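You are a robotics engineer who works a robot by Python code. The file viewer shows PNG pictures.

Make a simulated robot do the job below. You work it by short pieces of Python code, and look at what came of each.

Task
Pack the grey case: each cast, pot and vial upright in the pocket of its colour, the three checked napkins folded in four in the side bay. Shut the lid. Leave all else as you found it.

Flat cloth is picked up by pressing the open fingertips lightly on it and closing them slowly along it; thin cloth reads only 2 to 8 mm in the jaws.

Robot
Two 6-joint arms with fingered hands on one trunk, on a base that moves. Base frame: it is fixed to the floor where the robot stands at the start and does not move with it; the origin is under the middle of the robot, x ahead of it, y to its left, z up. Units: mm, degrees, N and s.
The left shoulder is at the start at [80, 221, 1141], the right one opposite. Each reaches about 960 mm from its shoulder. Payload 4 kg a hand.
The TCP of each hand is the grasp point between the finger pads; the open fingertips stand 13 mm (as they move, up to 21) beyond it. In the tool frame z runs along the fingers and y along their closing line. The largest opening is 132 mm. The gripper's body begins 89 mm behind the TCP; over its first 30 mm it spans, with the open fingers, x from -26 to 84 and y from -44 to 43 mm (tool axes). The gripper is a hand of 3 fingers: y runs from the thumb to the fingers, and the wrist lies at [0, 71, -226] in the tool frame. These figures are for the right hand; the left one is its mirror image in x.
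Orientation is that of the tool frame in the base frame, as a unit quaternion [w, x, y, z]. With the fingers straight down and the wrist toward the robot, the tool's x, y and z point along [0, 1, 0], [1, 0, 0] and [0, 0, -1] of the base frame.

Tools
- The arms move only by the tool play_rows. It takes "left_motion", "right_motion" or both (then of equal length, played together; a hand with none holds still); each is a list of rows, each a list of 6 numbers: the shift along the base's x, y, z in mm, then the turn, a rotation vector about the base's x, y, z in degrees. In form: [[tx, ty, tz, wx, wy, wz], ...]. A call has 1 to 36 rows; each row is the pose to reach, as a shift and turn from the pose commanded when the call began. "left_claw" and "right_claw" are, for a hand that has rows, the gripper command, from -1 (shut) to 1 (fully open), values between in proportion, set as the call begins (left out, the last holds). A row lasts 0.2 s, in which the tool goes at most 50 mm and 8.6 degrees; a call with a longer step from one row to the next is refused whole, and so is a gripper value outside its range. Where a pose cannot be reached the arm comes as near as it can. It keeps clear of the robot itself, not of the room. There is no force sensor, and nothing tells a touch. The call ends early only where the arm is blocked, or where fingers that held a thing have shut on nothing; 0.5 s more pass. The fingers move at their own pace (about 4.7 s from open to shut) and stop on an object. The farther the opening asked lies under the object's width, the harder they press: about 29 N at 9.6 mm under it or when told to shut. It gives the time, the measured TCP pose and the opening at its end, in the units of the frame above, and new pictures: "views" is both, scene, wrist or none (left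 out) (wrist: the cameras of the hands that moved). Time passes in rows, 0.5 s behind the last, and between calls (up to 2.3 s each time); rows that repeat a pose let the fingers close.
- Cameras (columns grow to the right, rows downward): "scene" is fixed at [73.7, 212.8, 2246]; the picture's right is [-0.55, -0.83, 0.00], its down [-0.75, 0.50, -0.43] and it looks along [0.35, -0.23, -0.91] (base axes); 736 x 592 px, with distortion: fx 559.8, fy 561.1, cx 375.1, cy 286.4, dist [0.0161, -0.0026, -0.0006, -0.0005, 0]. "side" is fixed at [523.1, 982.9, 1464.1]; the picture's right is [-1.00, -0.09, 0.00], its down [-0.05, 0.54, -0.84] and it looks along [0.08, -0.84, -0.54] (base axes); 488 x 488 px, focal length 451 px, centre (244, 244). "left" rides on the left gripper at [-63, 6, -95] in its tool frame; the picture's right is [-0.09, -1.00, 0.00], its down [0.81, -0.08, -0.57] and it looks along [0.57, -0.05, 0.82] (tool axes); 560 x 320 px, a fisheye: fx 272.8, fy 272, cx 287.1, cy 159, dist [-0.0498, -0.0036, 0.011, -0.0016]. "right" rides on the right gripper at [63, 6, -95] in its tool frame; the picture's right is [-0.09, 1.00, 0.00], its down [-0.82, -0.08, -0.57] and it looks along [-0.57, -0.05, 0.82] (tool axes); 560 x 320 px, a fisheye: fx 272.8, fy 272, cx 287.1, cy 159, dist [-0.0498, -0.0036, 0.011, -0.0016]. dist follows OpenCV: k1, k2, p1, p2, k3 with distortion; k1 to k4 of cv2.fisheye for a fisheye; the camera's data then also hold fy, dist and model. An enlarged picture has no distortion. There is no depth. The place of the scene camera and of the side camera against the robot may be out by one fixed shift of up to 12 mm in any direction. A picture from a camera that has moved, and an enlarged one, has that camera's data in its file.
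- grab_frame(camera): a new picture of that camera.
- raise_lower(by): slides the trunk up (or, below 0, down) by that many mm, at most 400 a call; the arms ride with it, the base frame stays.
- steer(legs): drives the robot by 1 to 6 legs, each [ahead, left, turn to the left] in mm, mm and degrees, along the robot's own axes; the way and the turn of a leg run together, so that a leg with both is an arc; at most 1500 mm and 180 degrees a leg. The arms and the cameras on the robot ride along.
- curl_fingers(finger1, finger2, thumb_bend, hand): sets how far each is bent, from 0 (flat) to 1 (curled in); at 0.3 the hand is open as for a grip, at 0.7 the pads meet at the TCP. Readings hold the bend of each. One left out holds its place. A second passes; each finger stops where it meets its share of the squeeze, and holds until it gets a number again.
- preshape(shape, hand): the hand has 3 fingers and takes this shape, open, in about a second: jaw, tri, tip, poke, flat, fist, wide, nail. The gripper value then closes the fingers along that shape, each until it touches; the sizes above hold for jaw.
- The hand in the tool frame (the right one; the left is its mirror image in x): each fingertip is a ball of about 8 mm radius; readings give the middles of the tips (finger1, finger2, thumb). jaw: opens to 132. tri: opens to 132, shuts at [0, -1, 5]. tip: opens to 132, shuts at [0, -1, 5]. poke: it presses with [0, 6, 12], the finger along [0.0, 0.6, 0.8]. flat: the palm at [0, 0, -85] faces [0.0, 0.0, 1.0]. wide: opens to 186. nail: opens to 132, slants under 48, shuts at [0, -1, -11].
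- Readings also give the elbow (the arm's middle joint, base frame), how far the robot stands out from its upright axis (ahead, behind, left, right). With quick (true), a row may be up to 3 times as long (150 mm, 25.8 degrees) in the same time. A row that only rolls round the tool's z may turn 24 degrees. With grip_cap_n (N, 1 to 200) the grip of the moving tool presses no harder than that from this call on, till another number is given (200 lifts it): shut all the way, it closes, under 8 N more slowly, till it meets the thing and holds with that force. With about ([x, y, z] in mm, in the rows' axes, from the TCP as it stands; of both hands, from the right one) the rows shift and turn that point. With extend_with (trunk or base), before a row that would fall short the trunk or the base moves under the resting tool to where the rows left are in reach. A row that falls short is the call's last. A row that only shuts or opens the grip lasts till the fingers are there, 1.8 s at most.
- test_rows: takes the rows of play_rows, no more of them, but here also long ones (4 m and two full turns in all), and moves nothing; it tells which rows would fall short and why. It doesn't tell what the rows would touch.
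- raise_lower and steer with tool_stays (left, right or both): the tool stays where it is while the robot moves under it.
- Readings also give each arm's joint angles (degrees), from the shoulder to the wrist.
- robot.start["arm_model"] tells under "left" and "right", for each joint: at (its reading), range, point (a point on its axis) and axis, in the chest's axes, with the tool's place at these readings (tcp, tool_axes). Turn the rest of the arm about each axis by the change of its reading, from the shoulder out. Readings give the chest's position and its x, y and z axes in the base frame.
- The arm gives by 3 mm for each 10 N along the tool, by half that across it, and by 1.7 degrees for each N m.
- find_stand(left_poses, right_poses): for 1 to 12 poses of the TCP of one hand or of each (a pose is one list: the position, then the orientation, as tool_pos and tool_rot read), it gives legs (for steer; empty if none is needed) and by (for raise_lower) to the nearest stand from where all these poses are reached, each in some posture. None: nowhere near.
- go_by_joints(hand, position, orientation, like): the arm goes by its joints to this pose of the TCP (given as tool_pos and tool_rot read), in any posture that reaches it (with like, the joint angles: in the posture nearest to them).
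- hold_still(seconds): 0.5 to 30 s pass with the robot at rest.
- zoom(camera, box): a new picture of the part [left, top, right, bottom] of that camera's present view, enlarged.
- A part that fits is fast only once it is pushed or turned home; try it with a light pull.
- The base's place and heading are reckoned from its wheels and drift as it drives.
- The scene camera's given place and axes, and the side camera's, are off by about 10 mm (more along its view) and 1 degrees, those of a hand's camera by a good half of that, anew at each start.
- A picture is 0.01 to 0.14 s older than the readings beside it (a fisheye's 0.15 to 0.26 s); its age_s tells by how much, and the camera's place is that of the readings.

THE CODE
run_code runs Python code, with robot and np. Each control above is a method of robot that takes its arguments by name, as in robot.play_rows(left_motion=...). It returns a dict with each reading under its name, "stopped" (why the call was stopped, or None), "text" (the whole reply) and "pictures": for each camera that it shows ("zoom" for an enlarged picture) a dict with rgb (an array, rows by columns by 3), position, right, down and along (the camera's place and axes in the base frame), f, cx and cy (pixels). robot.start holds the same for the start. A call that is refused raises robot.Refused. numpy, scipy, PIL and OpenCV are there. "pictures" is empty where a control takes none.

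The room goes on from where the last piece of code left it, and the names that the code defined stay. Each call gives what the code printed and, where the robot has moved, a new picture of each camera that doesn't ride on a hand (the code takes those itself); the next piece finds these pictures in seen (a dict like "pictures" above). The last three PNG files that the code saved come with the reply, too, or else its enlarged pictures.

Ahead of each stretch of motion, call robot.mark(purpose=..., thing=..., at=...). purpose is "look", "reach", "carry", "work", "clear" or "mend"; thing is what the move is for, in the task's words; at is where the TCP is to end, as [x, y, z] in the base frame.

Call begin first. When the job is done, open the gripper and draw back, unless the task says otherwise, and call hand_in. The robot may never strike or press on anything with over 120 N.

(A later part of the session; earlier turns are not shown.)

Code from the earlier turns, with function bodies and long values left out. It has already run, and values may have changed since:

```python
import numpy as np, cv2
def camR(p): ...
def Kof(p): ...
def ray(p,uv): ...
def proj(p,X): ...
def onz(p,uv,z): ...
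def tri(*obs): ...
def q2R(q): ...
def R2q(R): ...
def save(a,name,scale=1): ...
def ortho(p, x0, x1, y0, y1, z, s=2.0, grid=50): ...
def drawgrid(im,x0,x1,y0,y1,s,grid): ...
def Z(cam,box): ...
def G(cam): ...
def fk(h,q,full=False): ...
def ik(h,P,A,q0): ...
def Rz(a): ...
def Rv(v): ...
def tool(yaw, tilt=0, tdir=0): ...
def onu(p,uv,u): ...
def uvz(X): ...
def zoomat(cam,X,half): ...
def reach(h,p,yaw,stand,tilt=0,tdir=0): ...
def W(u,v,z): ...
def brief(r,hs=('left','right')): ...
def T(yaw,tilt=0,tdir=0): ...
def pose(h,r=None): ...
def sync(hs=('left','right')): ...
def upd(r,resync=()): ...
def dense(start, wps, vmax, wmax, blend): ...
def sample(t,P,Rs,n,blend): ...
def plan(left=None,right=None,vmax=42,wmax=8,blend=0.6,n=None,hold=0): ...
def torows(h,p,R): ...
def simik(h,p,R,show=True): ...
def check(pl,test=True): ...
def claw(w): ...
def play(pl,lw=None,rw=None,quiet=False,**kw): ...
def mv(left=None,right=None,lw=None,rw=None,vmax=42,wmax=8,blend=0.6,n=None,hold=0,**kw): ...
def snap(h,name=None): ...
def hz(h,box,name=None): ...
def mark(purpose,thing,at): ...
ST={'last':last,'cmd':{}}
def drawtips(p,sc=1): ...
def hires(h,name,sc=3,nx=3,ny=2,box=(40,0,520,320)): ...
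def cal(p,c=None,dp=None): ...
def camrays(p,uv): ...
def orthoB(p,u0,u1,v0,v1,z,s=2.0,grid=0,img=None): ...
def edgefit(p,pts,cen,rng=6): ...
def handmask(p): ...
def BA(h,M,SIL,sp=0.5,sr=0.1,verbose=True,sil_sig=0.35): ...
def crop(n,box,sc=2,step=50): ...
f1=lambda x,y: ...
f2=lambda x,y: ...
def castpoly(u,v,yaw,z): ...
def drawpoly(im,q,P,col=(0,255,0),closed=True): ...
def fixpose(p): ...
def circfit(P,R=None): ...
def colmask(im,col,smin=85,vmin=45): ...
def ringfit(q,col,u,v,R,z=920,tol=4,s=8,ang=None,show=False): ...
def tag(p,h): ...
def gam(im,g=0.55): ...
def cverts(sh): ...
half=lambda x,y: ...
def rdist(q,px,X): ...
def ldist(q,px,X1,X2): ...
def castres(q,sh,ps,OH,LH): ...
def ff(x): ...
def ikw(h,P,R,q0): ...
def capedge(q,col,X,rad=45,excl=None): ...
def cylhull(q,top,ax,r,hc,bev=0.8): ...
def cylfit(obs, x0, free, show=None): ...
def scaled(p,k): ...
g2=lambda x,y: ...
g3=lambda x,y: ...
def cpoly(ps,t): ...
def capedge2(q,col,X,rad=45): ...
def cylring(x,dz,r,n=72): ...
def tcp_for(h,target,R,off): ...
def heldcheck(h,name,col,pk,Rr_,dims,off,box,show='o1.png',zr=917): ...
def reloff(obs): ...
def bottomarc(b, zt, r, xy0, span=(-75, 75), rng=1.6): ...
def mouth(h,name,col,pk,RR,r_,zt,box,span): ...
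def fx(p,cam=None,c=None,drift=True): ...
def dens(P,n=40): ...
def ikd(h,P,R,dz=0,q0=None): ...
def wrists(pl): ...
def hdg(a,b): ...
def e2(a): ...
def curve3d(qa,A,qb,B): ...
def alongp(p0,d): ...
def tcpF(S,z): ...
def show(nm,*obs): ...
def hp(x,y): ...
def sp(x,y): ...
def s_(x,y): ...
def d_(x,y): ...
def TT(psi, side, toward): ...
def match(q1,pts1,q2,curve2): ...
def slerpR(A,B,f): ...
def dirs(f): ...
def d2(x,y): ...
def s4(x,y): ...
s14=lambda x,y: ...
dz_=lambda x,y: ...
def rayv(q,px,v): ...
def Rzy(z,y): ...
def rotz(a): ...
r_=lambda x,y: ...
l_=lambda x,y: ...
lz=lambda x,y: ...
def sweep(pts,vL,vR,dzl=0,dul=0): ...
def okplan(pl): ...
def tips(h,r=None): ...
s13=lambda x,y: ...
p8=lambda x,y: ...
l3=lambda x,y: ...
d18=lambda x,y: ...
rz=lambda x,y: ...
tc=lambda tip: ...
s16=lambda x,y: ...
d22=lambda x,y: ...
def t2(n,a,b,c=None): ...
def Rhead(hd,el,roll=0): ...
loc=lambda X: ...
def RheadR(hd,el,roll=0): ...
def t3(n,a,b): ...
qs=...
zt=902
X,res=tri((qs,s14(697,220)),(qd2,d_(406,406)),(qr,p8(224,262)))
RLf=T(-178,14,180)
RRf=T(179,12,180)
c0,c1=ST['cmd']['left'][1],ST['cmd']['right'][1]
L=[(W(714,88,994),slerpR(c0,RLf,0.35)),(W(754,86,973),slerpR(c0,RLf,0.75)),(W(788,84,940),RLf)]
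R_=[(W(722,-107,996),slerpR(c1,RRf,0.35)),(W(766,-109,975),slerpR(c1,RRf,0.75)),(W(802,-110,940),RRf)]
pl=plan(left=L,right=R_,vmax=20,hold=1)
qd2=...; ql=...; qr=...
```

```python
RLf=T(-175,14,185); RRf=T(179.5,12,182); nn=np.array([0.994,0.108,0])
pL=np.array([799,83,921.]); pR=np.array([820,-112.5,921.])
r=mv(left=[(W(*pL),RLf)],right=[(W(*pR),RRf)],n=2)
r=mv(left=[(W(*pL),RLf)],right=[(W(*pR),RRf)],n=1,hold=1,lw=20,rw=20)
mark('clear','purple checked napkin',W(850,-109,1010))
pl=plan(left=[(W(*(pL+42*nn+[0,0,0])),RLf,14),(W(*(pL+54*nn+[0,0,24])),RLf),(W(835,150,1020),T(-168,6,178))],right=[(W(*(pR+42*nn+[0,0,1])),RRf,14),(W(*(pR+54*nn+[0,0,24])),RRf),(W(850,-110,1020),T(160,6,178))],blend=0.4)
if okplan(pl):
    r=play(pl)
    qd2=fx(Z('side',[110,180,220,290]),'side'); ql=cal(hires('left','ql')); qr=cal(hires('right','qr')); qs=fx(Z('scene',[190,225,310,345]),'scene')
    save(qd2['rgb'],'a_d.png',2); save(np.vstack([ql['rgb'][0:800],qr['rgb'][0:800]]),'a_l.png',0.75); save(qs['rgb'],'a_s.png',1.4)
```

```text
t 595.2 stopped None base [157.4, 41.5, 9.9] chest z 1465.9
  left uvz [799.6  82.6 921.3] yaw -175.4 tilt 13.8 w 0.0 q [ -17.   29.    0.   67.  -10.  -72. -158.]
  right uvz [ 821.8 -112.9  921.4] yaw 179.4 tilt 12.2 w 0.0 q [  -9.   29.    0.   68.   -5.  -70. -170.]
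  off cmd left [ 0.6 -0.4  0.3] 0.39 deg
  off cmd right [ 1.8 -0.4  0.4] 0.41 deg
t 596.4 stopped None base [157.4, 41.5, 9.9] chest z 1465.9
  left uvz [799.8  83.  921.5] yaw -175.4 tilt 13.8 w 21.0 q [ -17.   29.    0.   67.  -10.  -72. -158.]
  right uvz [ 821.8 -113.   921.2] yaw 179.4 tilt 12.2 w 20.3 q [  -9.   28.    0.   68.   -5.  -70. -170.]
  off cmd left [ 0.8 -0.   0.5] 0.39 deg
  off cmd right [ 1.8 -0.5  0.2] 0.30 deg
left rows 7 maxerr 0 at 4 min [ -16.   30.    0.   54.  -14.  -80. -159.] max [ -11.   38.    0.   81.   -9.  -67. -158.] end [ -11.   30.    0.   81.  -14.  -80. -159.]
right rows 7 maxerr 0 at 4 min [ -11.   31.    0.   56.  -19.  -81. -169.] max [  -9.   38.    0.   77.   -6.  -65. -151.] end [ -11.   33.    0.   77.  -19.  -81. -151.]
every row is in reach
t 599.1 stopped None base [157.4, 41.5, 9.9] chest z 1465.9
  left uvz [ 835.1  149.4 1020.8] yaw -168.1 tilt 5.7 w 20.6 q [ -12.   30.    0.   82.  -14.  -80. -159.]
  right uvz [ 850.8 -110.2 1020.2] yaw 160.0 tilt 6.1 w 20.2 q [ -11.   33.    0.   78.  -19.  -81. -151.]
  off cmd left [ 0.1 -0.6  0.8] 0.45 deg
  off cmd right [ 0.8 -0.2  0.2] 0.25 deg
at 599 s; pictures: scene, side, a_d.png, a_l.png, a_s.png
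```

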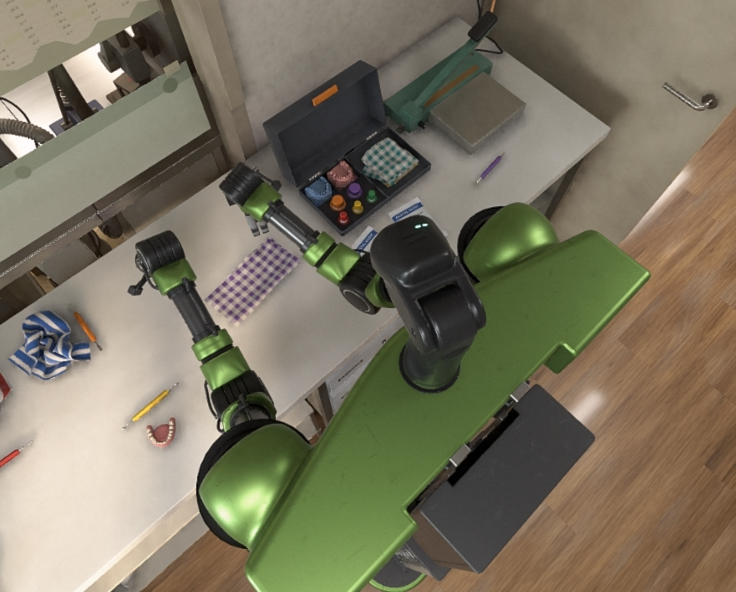

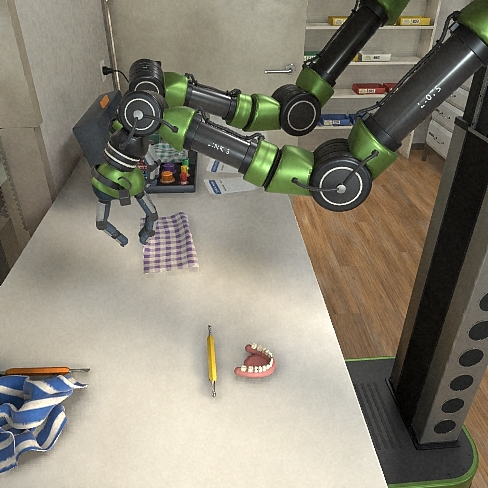

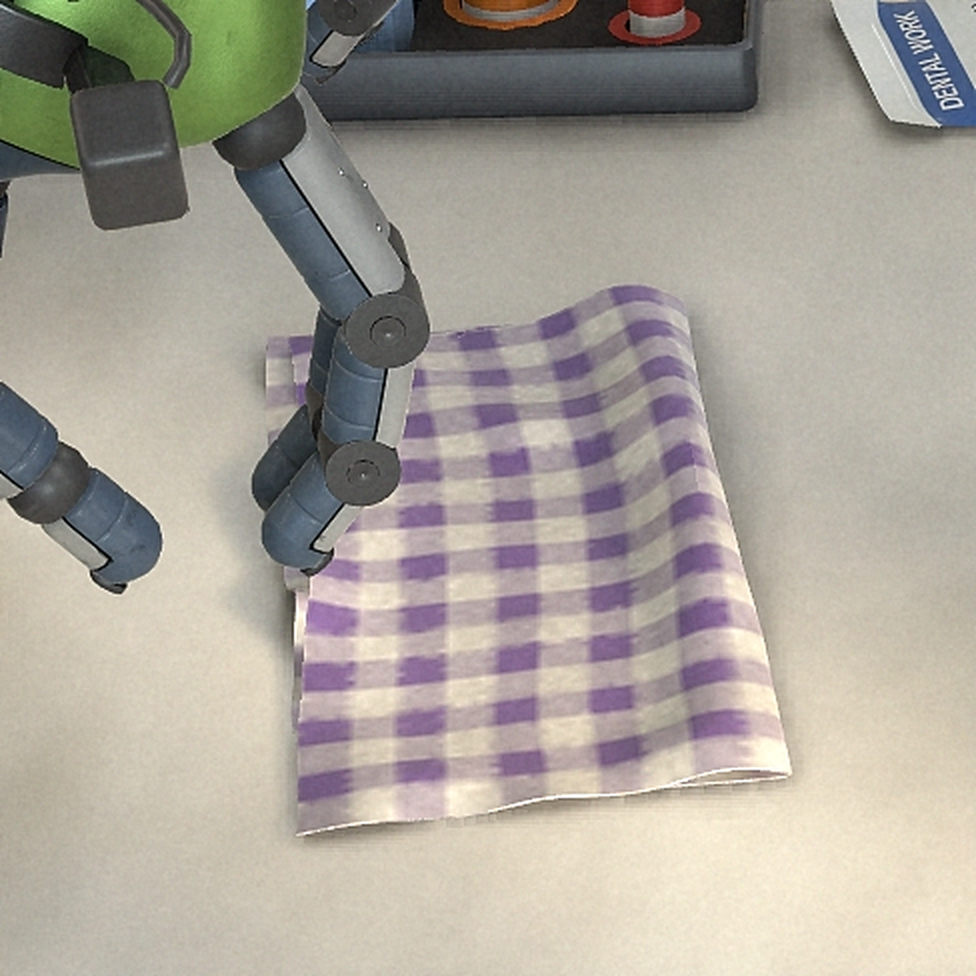

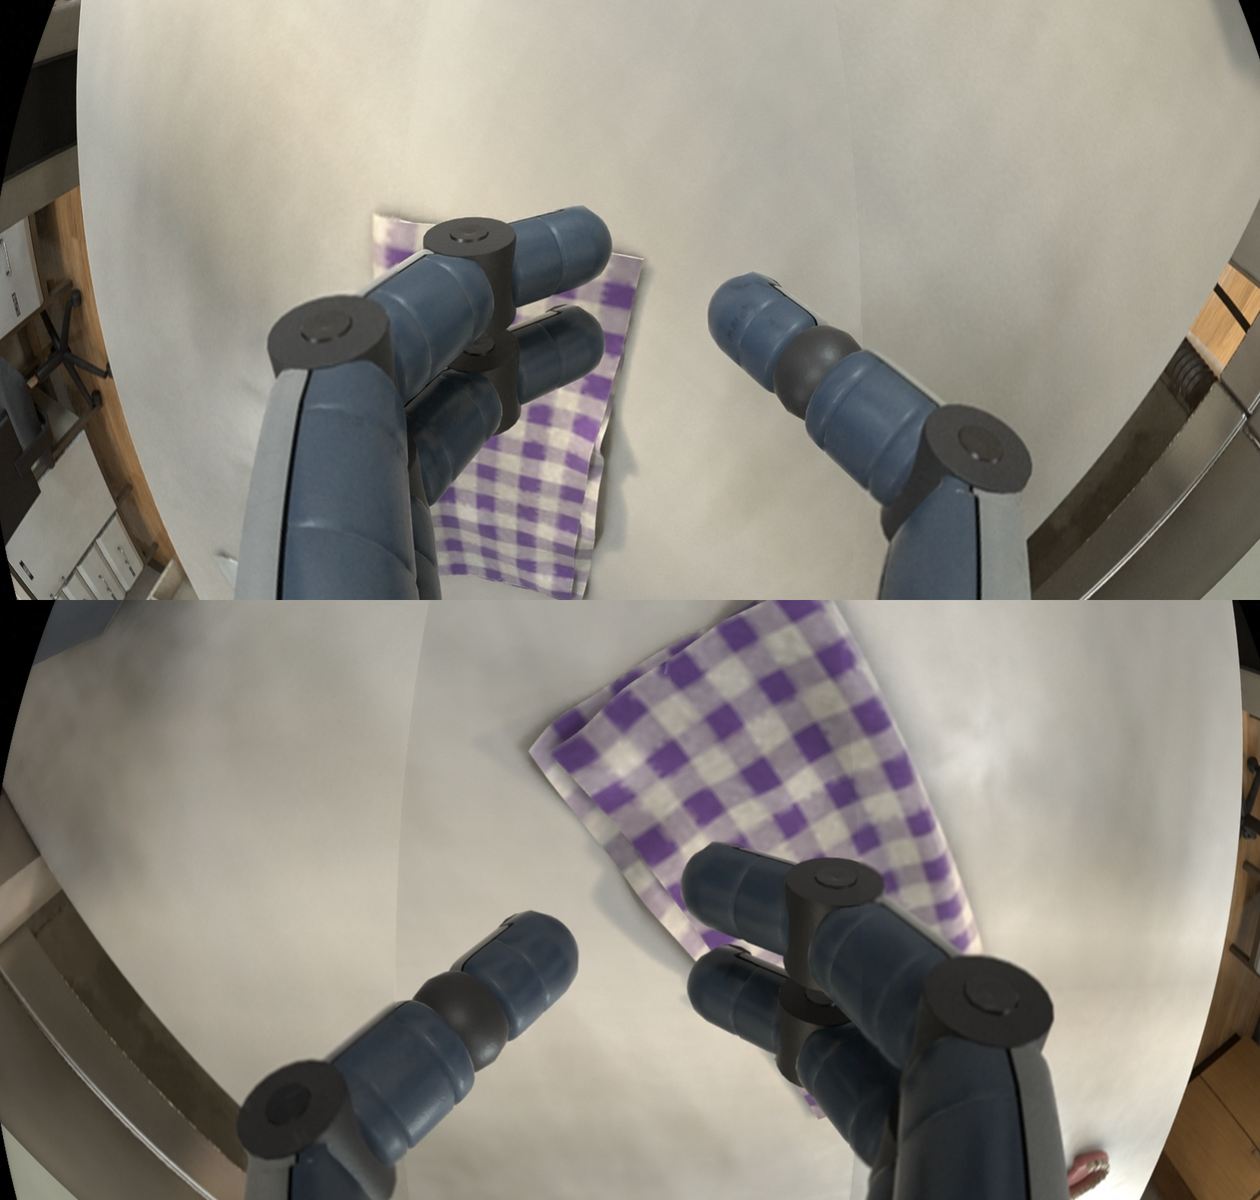

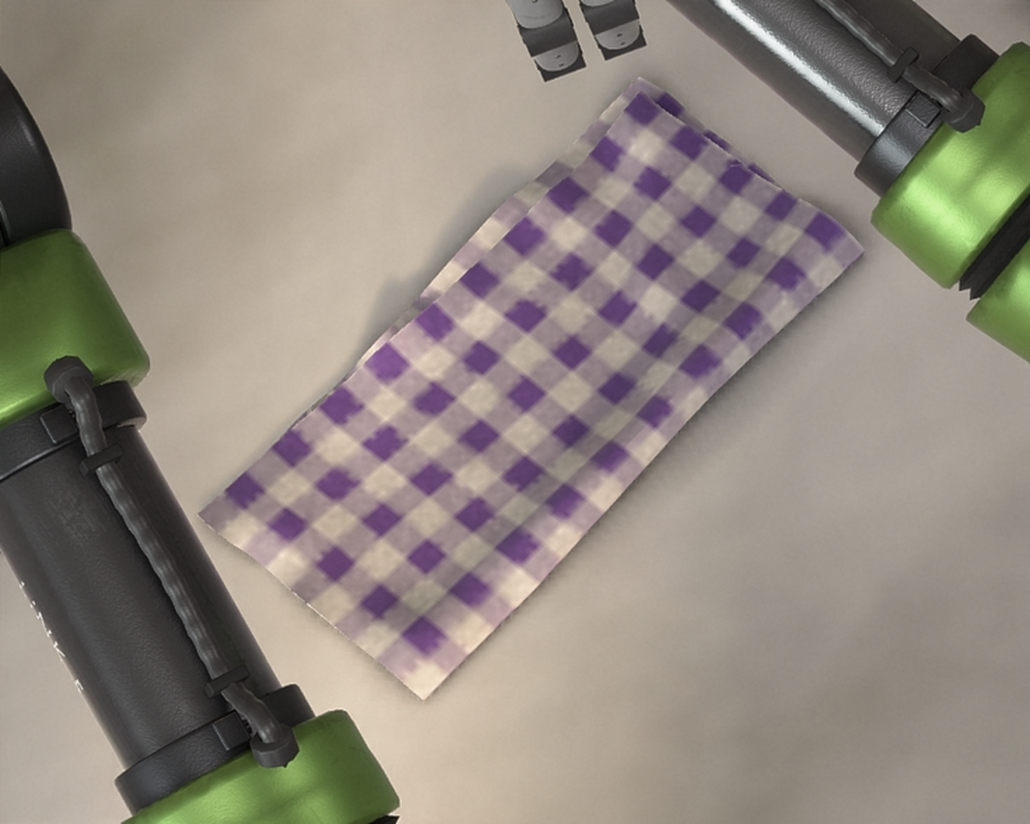

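```python
Cs={n:uvz(onz(qs,s14(*p),903)) for n,p in [('Lfar',(198,514)),('Lnear',(424,701)),('Rnear',(864,250)),('Rfar',(640,77))]}
for n,c in Cs.items(): print(n,np.round(c,1))
Cd={n:uvz(onz(qd2,d_(*p),903)) for n,p in [('Lfar',(297,835)),('Lnear',(791,774)),('Rfar',(267,338))]}
for n,c in Cd.items(): print(' side',n,np.round(c,1))
for n,a,b in [('Rnear',(864,250),(688,312)),('t0',(825,231),(640,295)),('t2',(785,274),(645,332)),('t4',(741,320),(660,370)),('t6',(698,362),(672,408)),('t8',(653,410),(683,455)),('t10',(610,457),(690,505)),('t12',(565,502),(700,558)),('t14',(517,547),(703,615)),('t16',(470,590),(708,668))]:
    X,res=tri((qs,s14(*a)),(qd2,d_(*b))); print(n,np.round(uvz(X),1),np.round(res,1))
cen=np.mean(list(Cs.values()),0); ax=(Cs['Lfar']+Cs['Lnear']-Cs['Rfar']-Cs['Rnear'])/2; print(cen,np.linalg.norm(ax),np.degrees(np.arctan2(ax[1],ax[0])))
```

```text
Lfar [831.9 103.  903. ]
Lnear [713.1  86.6 903. ]
Rnear [ 747.1 -154.2  903. ]
Rfar [ 868.1 -138.9  903. ]
 side Lfar [832.8 107.  903. ]
 side Lnear [714.9  91.1 903. ]
 side Rfar [ 868.2 -141.4  903. ]
Rnear [ 747.6 -154.7  899.6] [1. 1.]
t0 [ 760.2 -146.5  910. ] [0.4 0.4]
t2 [ 757.1 -123.3  909.8] [0.5 0.5]
t4 [752.1 -97.6 911.6] [0.2 0.2]
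t6 [748.2 -73.7 913. ] [0.1 0.1]
t8 [744.4 -48.5 912.5] [0. 0.]
t10 [741.5 -24.7 910.6] [0.6 0.6]
t12 [738.7  -0.7 908.9] [0.2 0.2]
t14 [737.5  23.6 906.7] [0.2 0.2]
t16 [735.8  47.2 906. ] [0.1 0.1]
[790.  -25.9 903. ] 243.89675621712422 98.26795549208778
at 599 s; pictures: none, as the robot has not moved
```

```python
Rc=T(98.3,0.3,98); Pc=W(791,-26.5,911.8)
pl=plan(left=[(W(780,270,1090),T(-155,6,180)),(W(680,380,1130),T(-140,10,0))],right=[(W(820,-70,1000),slerpR(ST['cmd']['right'][1],Rc,0.6)),(Pc+[0,0,42],Rc),(Pc+[0,0,14],Rc,16)],blend=0.5,n=11)
print(wrists(pl))
if okplan(pl):
    mark('reach','purple checked napkin',Pc)
    r=play(pl,rw=76,grip_cap_n=9)
    qr=cal(hires('right','qr')); save(qr['rgb'][0:800],'a_r.png',0.8); print(tips('right'))
```

```text
[228. 236. 246. 257. 270. 283. 298. 315. 337. 367. 399.]
left rows 11 maxerr 0 at 10 min [ -10.   11.    0.   86.  -16.  -96. -162.] max [  15.   29.    0.  130.  -13.  -83. -160.] end [  15.   11.    0.  130.  -13.  -94. -160.]
right rows 11 maxerr 0 at 7 min [ -24.   32.    0.   58.  -40. -105. -143.] max [-13.  34.   0.  77. -23. -83. -79.] end [ -24.   34.    0.   58.  -39. -102.  -79.]
every row is in reach
t 602.6 stopped None base [157.4, 41.5, 9.9] chest z 1465.9
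  left uvz [ 679.8  380.  1130.8] yaw -139.6 tilt 9.9 w 20.6 q [  15.   11.    0.  130.  -14.  -94. -160.]
  right uvz [791.3 -27.6 926.6] yaw 98.4 tilt 0.3 w 76.0 q [ -24.   34.    0.   59.  -39. -102.  -79.]
  off cmd left [-0.2  0.   0.8] 0.45 deg
  off cmd right [ 0.3 -1.1  0.8] 0.27 deg
[[772.5  14.9 922.4]
 [796.6  18.4 920.3]
 [797.5 -73.7 921.7]]
at 603 s; pictures: scene, side, a_r.png
```

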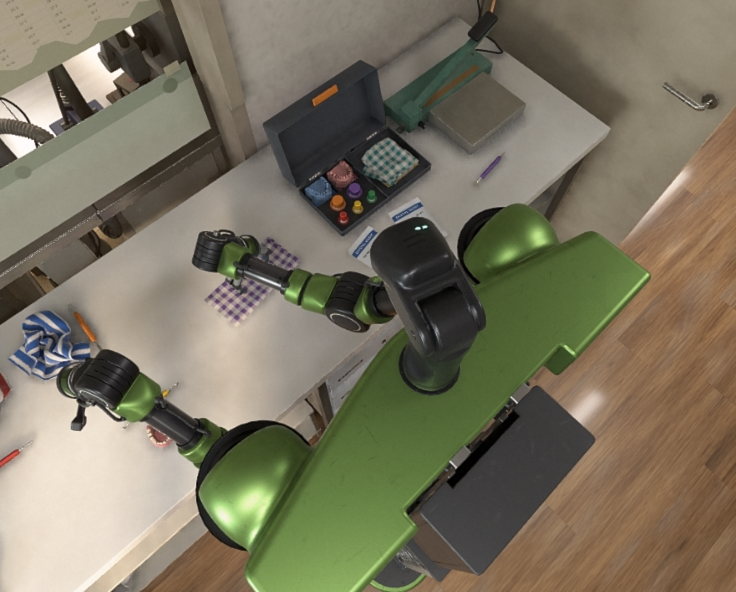

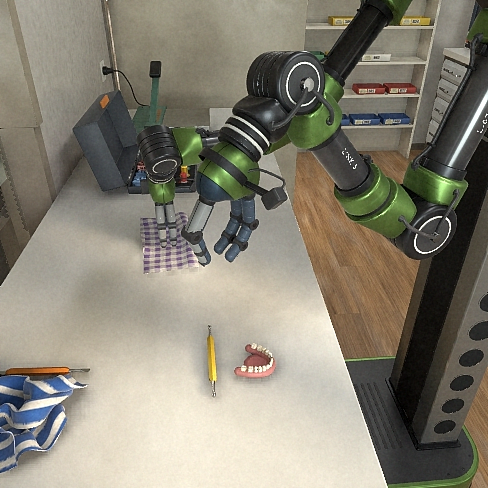

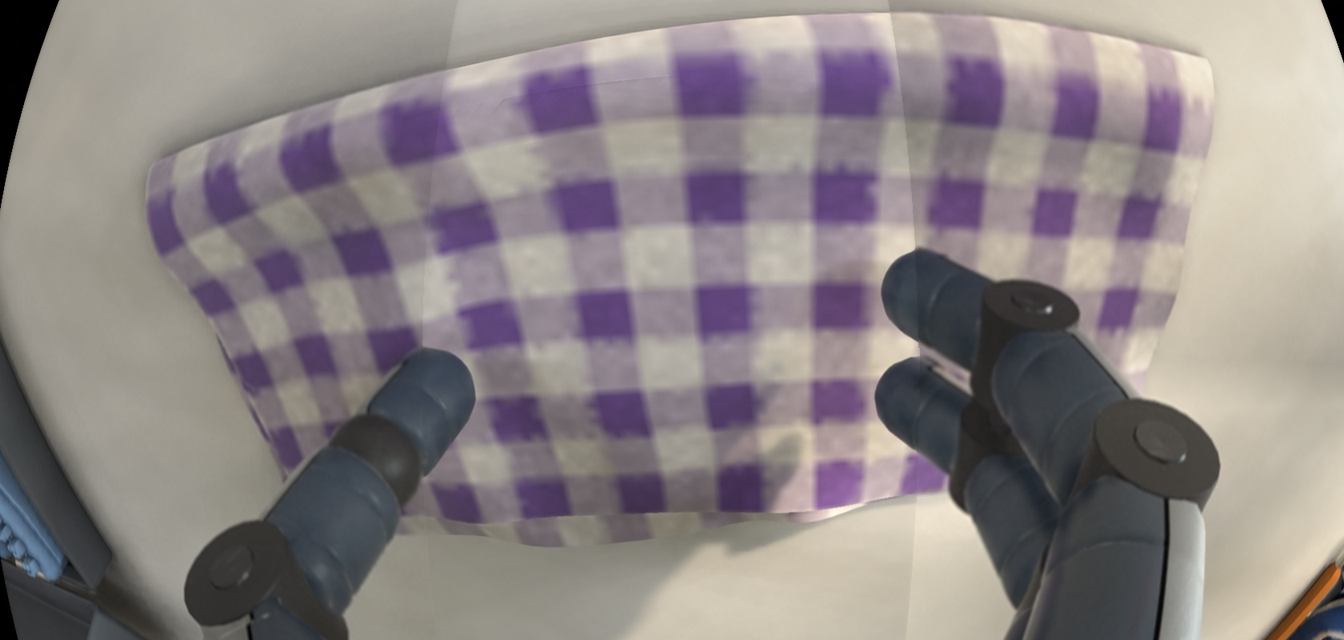

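```python
mid=np.array([uvz(onz(qr,p8(*p),904)) for p in [(692,200),(699,310),(708,405)]]); print(np.round(mid,1))
t_=e2(98.3) if False else np.array([np.cos(np.radians(98.3)),np.sin(np.radians(98.3)),0])
off=np.mean([(m-uvz(Pc))@t_ for m in mid]); print('centre offset',off)
Pc=Pc+W(*(t_*(np.clip(off,-5,5)+1)))
mark('work','purple checked napkin',Pc)
r=mv(right=[(Pc,Rc)],n=2,hold=1); print(tips('right'))
r=mv(right=[(Pc-[0,0,0.4],Rc)],n=1,hold=1,rw=52)
print(np.round(r['right_fingertips'],1)); print(tips('right'))
qr=cal(hires('right','qr')); qs=fx(Z('scene',[195,230,305,330]),'scene')
save(qr['rgb'][0:800],'a_r.png',0.8); save(qs['rgb'],'a_s.png',1.3)
```

```text
[[765.3 -25.  904. ]
 [788.3 -22.7 904. ]
 [811.8 -19.6 904. ]]
centre offset 4.410784627819012
t 603.5 stopped None base [157.4, 41.5, 9.9] chest z 1466.1
  right uvz [790.7 -22.3 914.6] yaw 98.3 tilt 0.3 w 75.8 q [ -24.   35.    0.   56.  -38. -101.  -77.]
  off cmd right [ 0.5 -1.1  2.8] 0.08 deg
[[772.   20.3 910.5]
 [796.1  24.  909.2]
 [797.8 -69.1 910.3]]
t 605.0 stopped None base [157.4, 41.5, 9.9] chest z 1466.0
  right uvz [791.3 -21.6 914.1] yaw 98.4 tilt 0.2 w 38.6 q [ -24.   35.    0.   55.  -38. -101.  -77.]
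  off cmd right [ 1.1 -0.5  2.7] 0.11 deg
[[ 12.4  25.    5.2]
 [-12.6  25.6   4. ]
 [  0.3 -25.6   3.2]]
[[775.4   1.3 909. ]
 [800.    5.5 910.2]
 [794.7 -47.  910.8]]
at 605 s; pictures: scene, side, a_r.png, a_s.png
```

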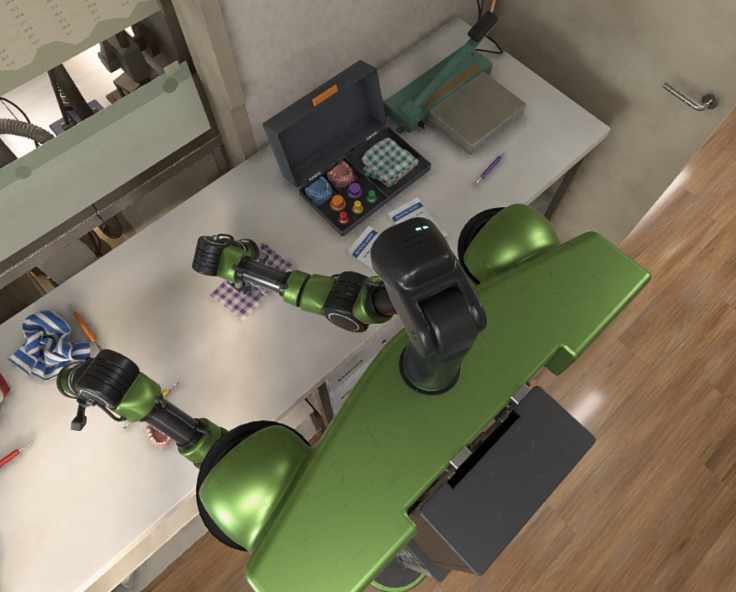

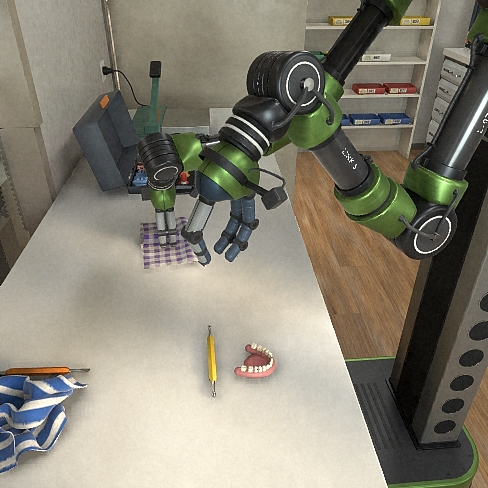

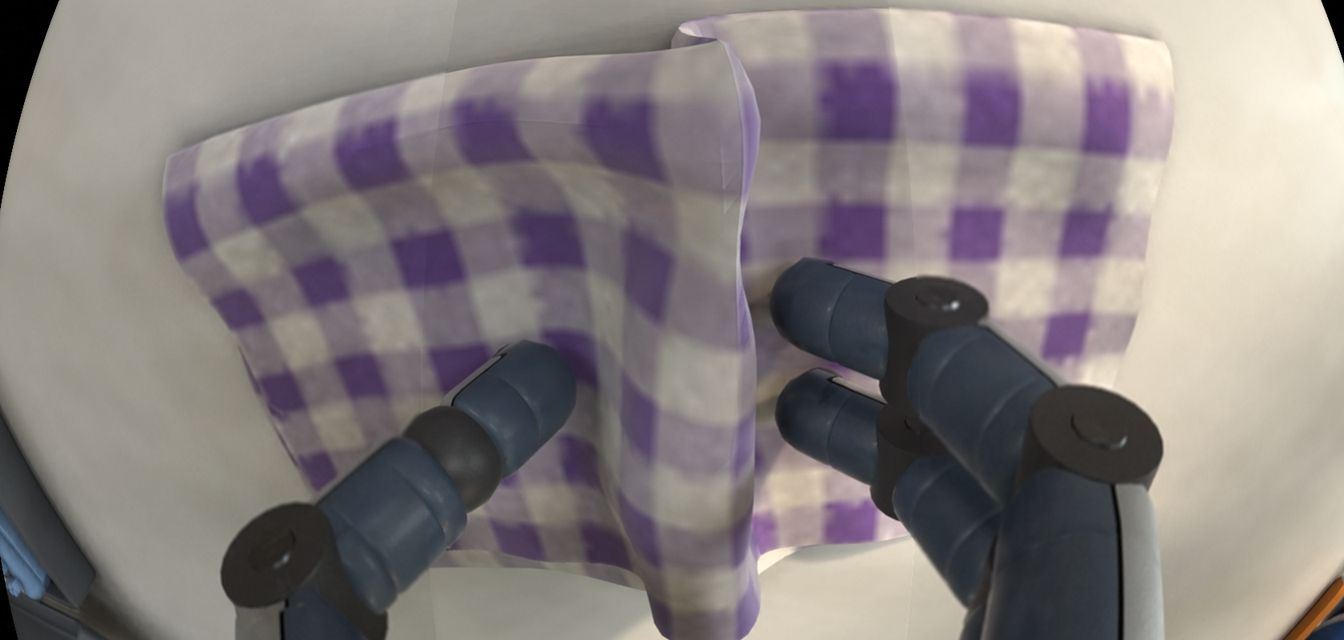

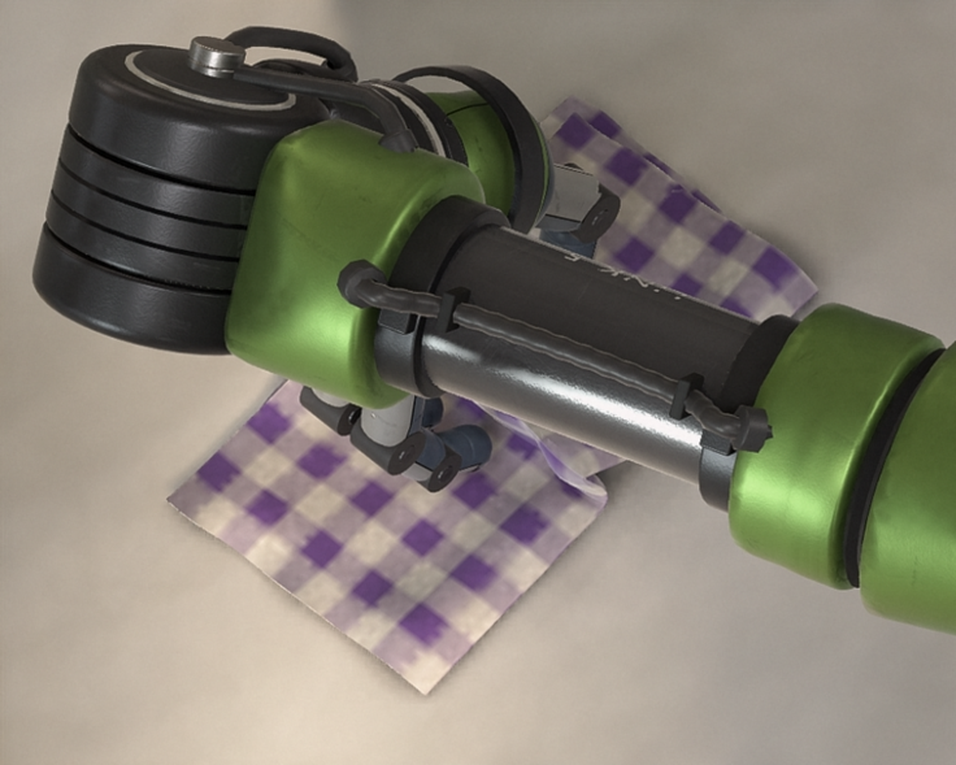

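```python
r=mv(right=[(Pc-[0,0,0.8],Rc)],n=1,hold=7,rw=0,grip_cap_n=11)
print(np.round(r['right_fingertips'],1)); print(tips('right'))
qr=cal(hires('right','qr')); qs=fx(Z('scene',[195,230,305,330]),'scene')
save(qr['rgb'][0:900],'a_r.png',0.8); save(qs['rgb'],'a_s.png',1.3)
```

```text
t 606.9 stopped None base [157.4, 41.5, 9.9] chest z 1466.0
  right uvz [790.6 -22.1 912.9] yaw 98.4 tilt 0.3 w 11.0 q [ -24.   35.    0.   55.  -38. -100.  -77.]
  off cmd right [ 0.4 -1.   1.9] 0.27 deg
[[ 11.6   8.3   3. ]
 [-11.6   8.3   3.8]
 [  0.1  -9.3   0.8]]
[[777.9 -15.6 910. ]
 [800.9 -12.2 909.1]
 [791.9 -31.4 912.1]]
at 607 s; pictures: scene, side, a_r.png, a_s.png
```

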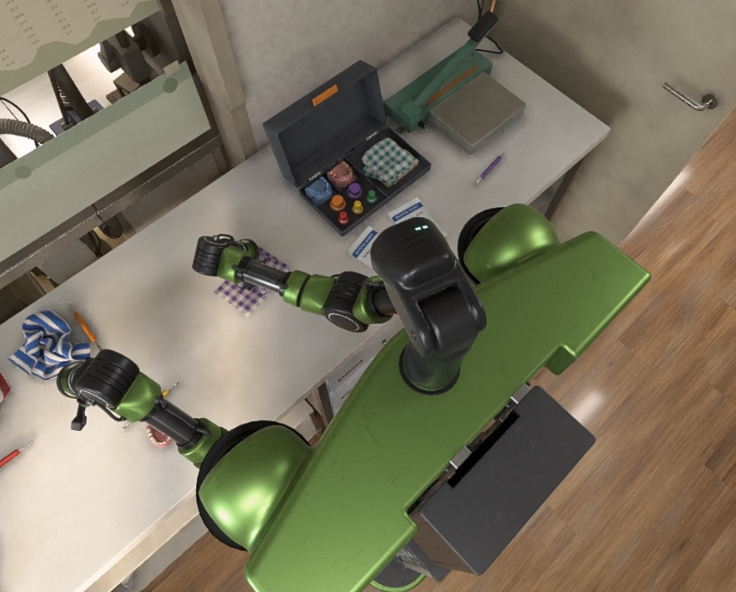

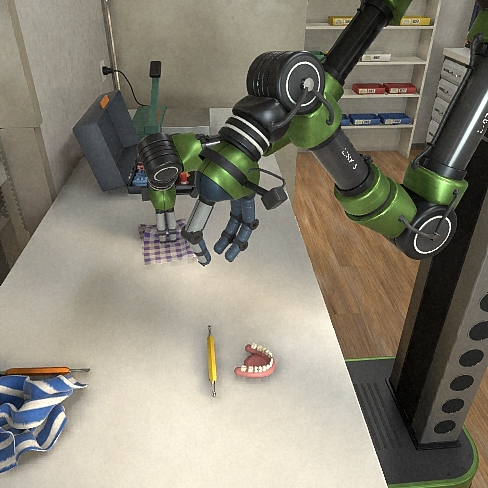

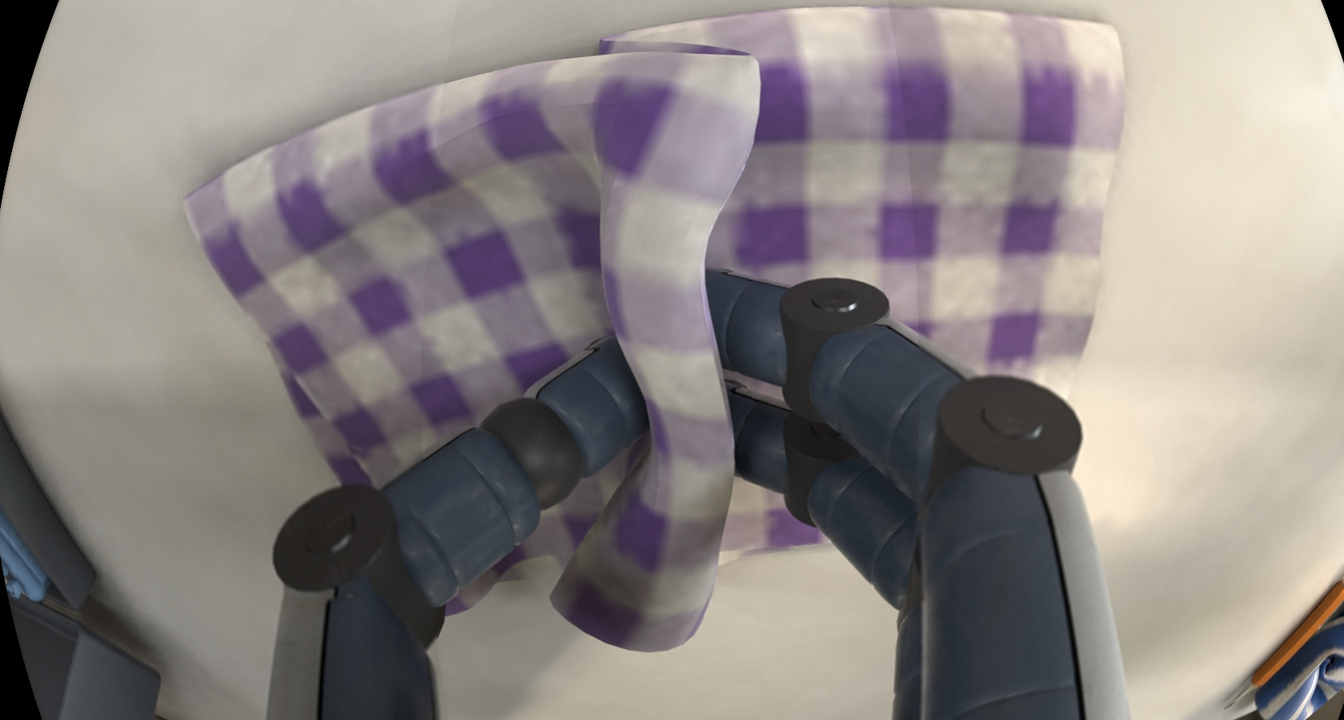

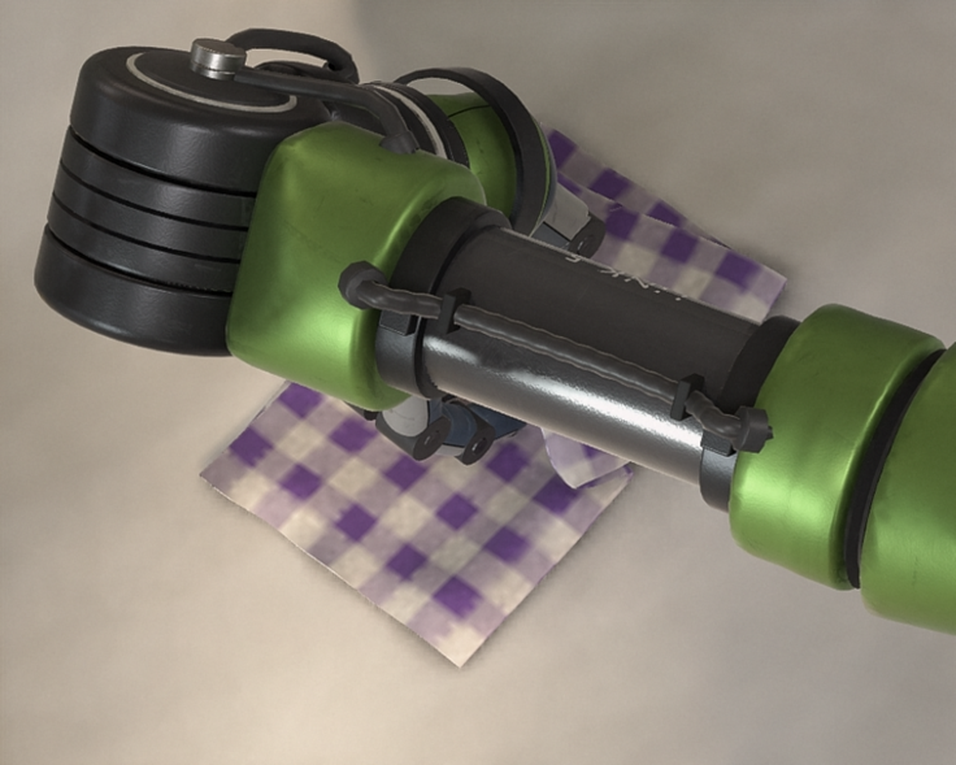

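```python
mark('carry','purple checked napkin',W(790,-30,1050))
pl=plan(right=[(Pc+[0,0,8],Rc,8),(W(791,-22,975),T(98,8,92),16),(W(792,-30,1050),T(102,32,90),22)],hold=1)
if okplan(pl):
    r=play(pl,grip_cap_n=14)
    print(np.round(r['right_fingertips'],1))
    qr=cal(hires('right','qr')); qs=fx(Z('scene',[200,200,310,310]),'scene'); qd2=fx(Z('side',[115,155,205,245]),'side')
    save(qr['rgb'][0:900],'a_r.png',0.8); save(qs['rgb'],'a_s.png',1.3); save(qd2['rgb'],'a_d.png',2)
```

```text
right rows 9 maxerr 0 at 5 min [ -24.   29.    0.   57.  -38. -110.  -92.] max [ -11.   34.    0.   87.   -9. -101.  -78.] end [ -11.   29.    0.   87.   -9. -110.  -92.]
every row is in reach
t 610.0 stopped None base [157.4, 41.5, 9.9] chest z 1465.9
  right uvz [ 793.1  -30.9 1050.1] yaw 104.2 tilt 31.8 w 8.2 q [ -11.   29.    0.   88.  -10. -110.  -92.]
  off cmd right [ 1.1 -0.9  0.1] 0.22 deg
[[ 10.8   8.5   4.2]
 [-12.1   7.1   2.4]
 [  1.3  -8.7   2.4]]
at 610 s; pictures: scene, side, a_r.png, a_s.png, a_d.png
```

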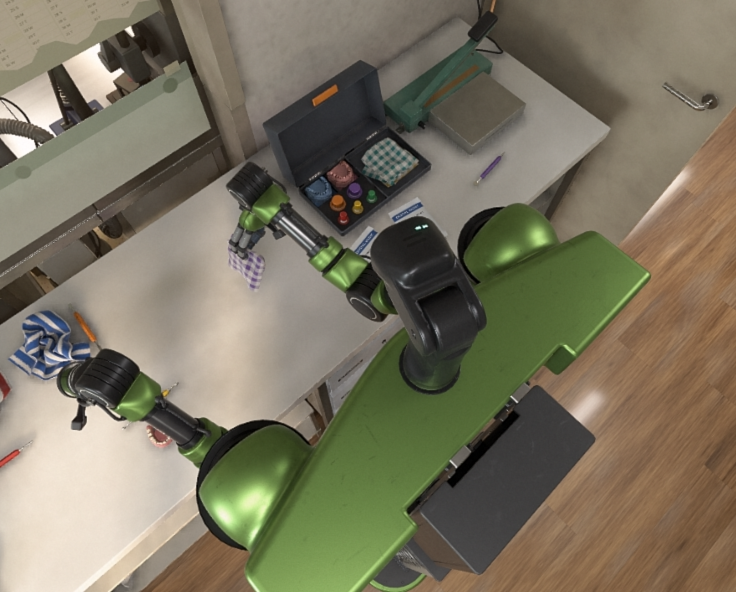

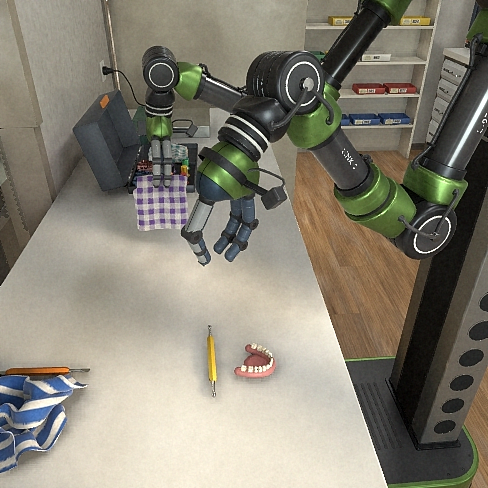

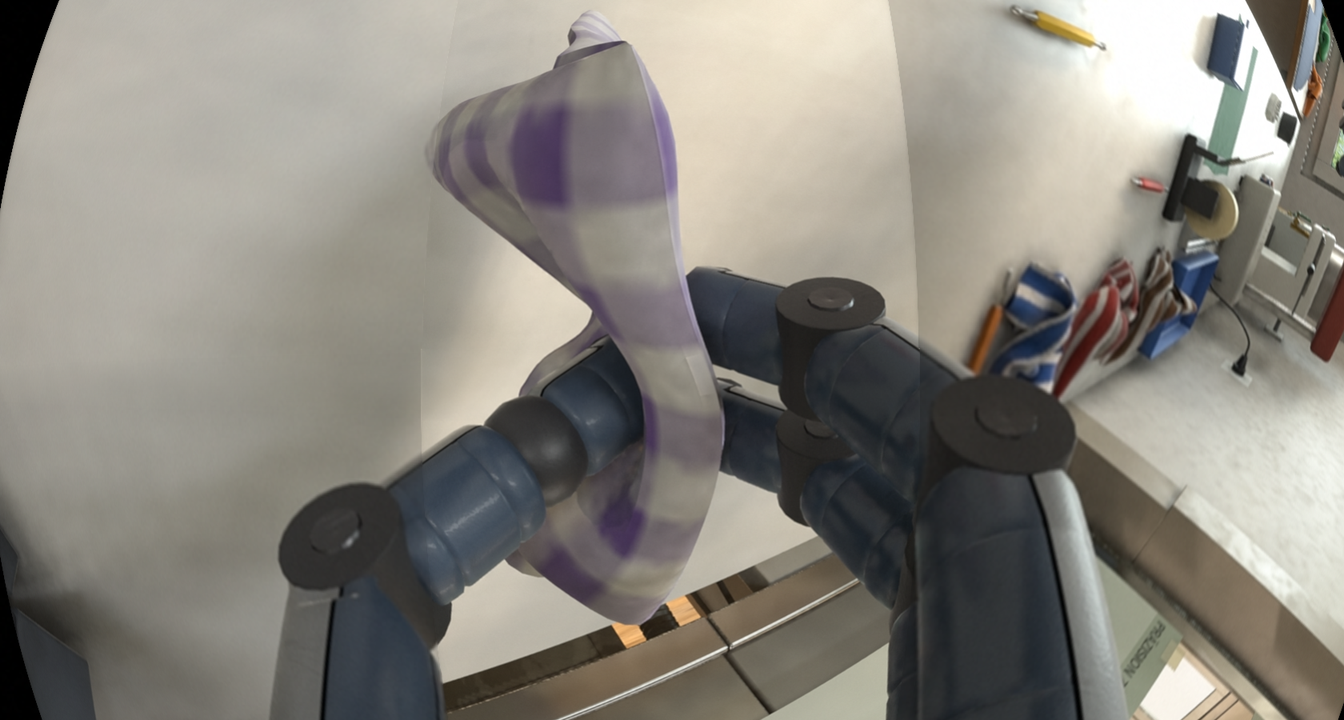

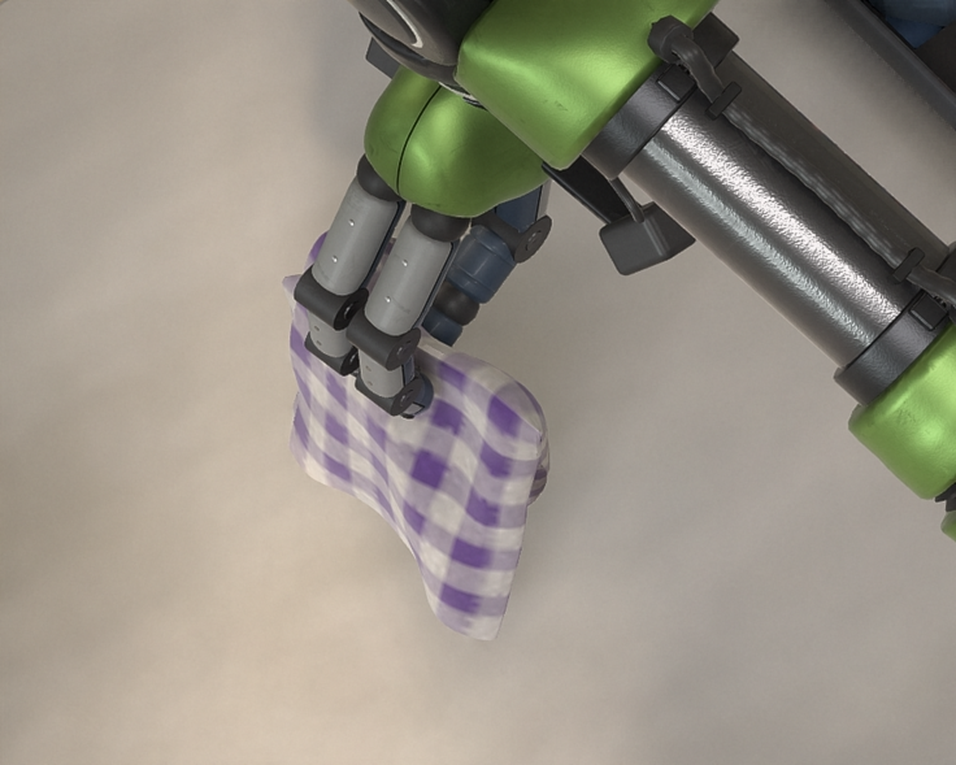

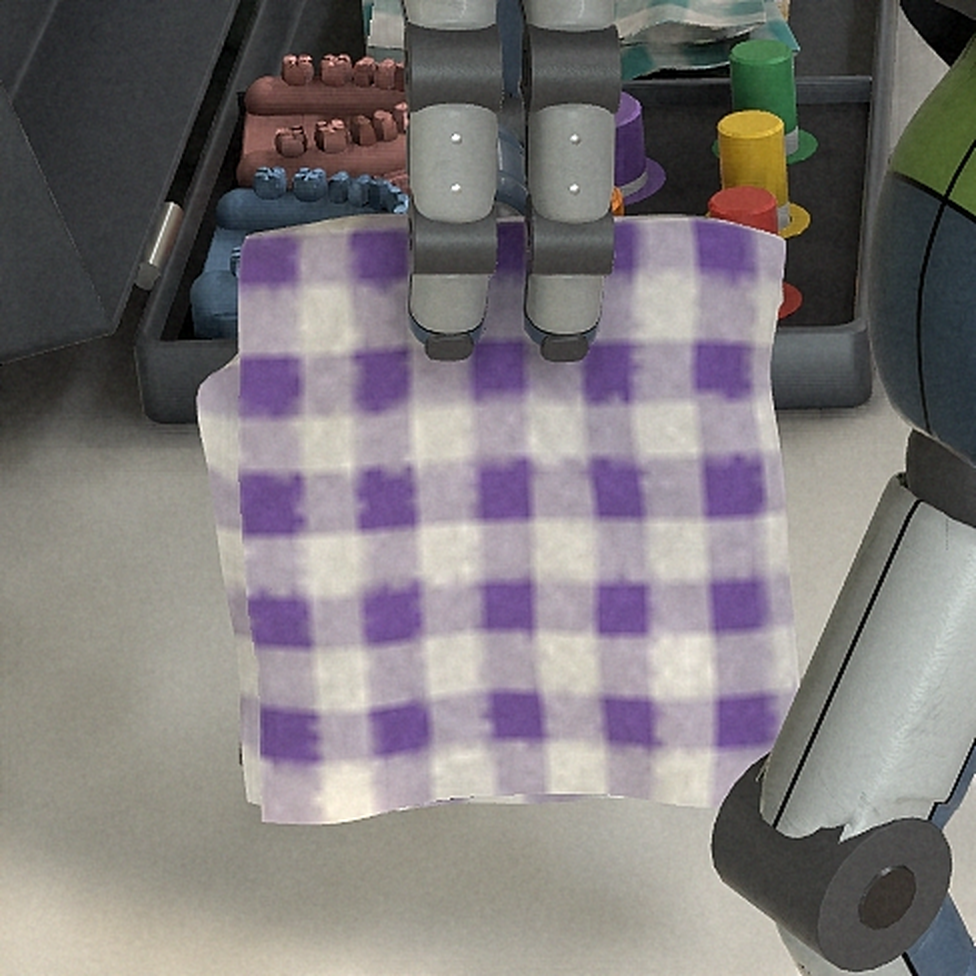

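```python
Rb=T(93,48,86)
pl=plan(right=[(W(798,-140,1084),T(108,38,88)),(W(806,-280,1110),T(104,44,86)),(W(812,-455,1168),Rb)],hold=1)
if okplan(pl):
    mark('carry','purple checked napkin',W(814,-572,966))
    r=play(pl)
    r=robot.raise_lower(by=-100); upd(r,resync=('left','right')); brief(r)
    qr=cal(hires('right','qr')); qs=fx(Z('scene',[320,105,430,215]),'scene'); qd2=fx(Z('side',[120,100,220,200]),'side')
    save(gam(qr['rgb'][0:900]),'a_r.png',0.8); save(qs['rgb'],'a_s.png',1.3); save(qd2['rgb'],'a_d.png',2)
```

```text
right rows 12 maxerr 0 at 9 min [  -6.   28.    0.   57.   -7. -113. -122.] max [  35.   55.    0.   93.   10. -110.  -97.] end [  35.   55.    0.   57.   10. -111. -122.]
every row is in reach
t 613.8 stopped None base [157.4, 41.5, 9.9] chest z 1465.9
  right uvz [ 813.3 -456.  1168. ] yaw 96.5 tilt 48.2 w 8.2 q [  35.   55.    0.   57.   10. -112. -122.]
  off cmd right [ 1.3 -1.   0. ] 0.20 deg
t 615.9 stopped None base [157.4, 41.5, 9.9] chest z 1366.2
  left uvz [ 679.8  378.5 1032.4] yaw -139.7 tilt 10.0 w 20.6 q [  15.   11.    0.  130.  -14.  -94. -160.]
  right uvz [ 812.8 -455.6 1068.8] yaw 96.5 tilt 48.3 w 8.2 q [  35.   55.    0.   57.   10. -112. -122.]
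at 616 s; pictures: scene, side, a_r.png, a_s.png, a_d.png
```

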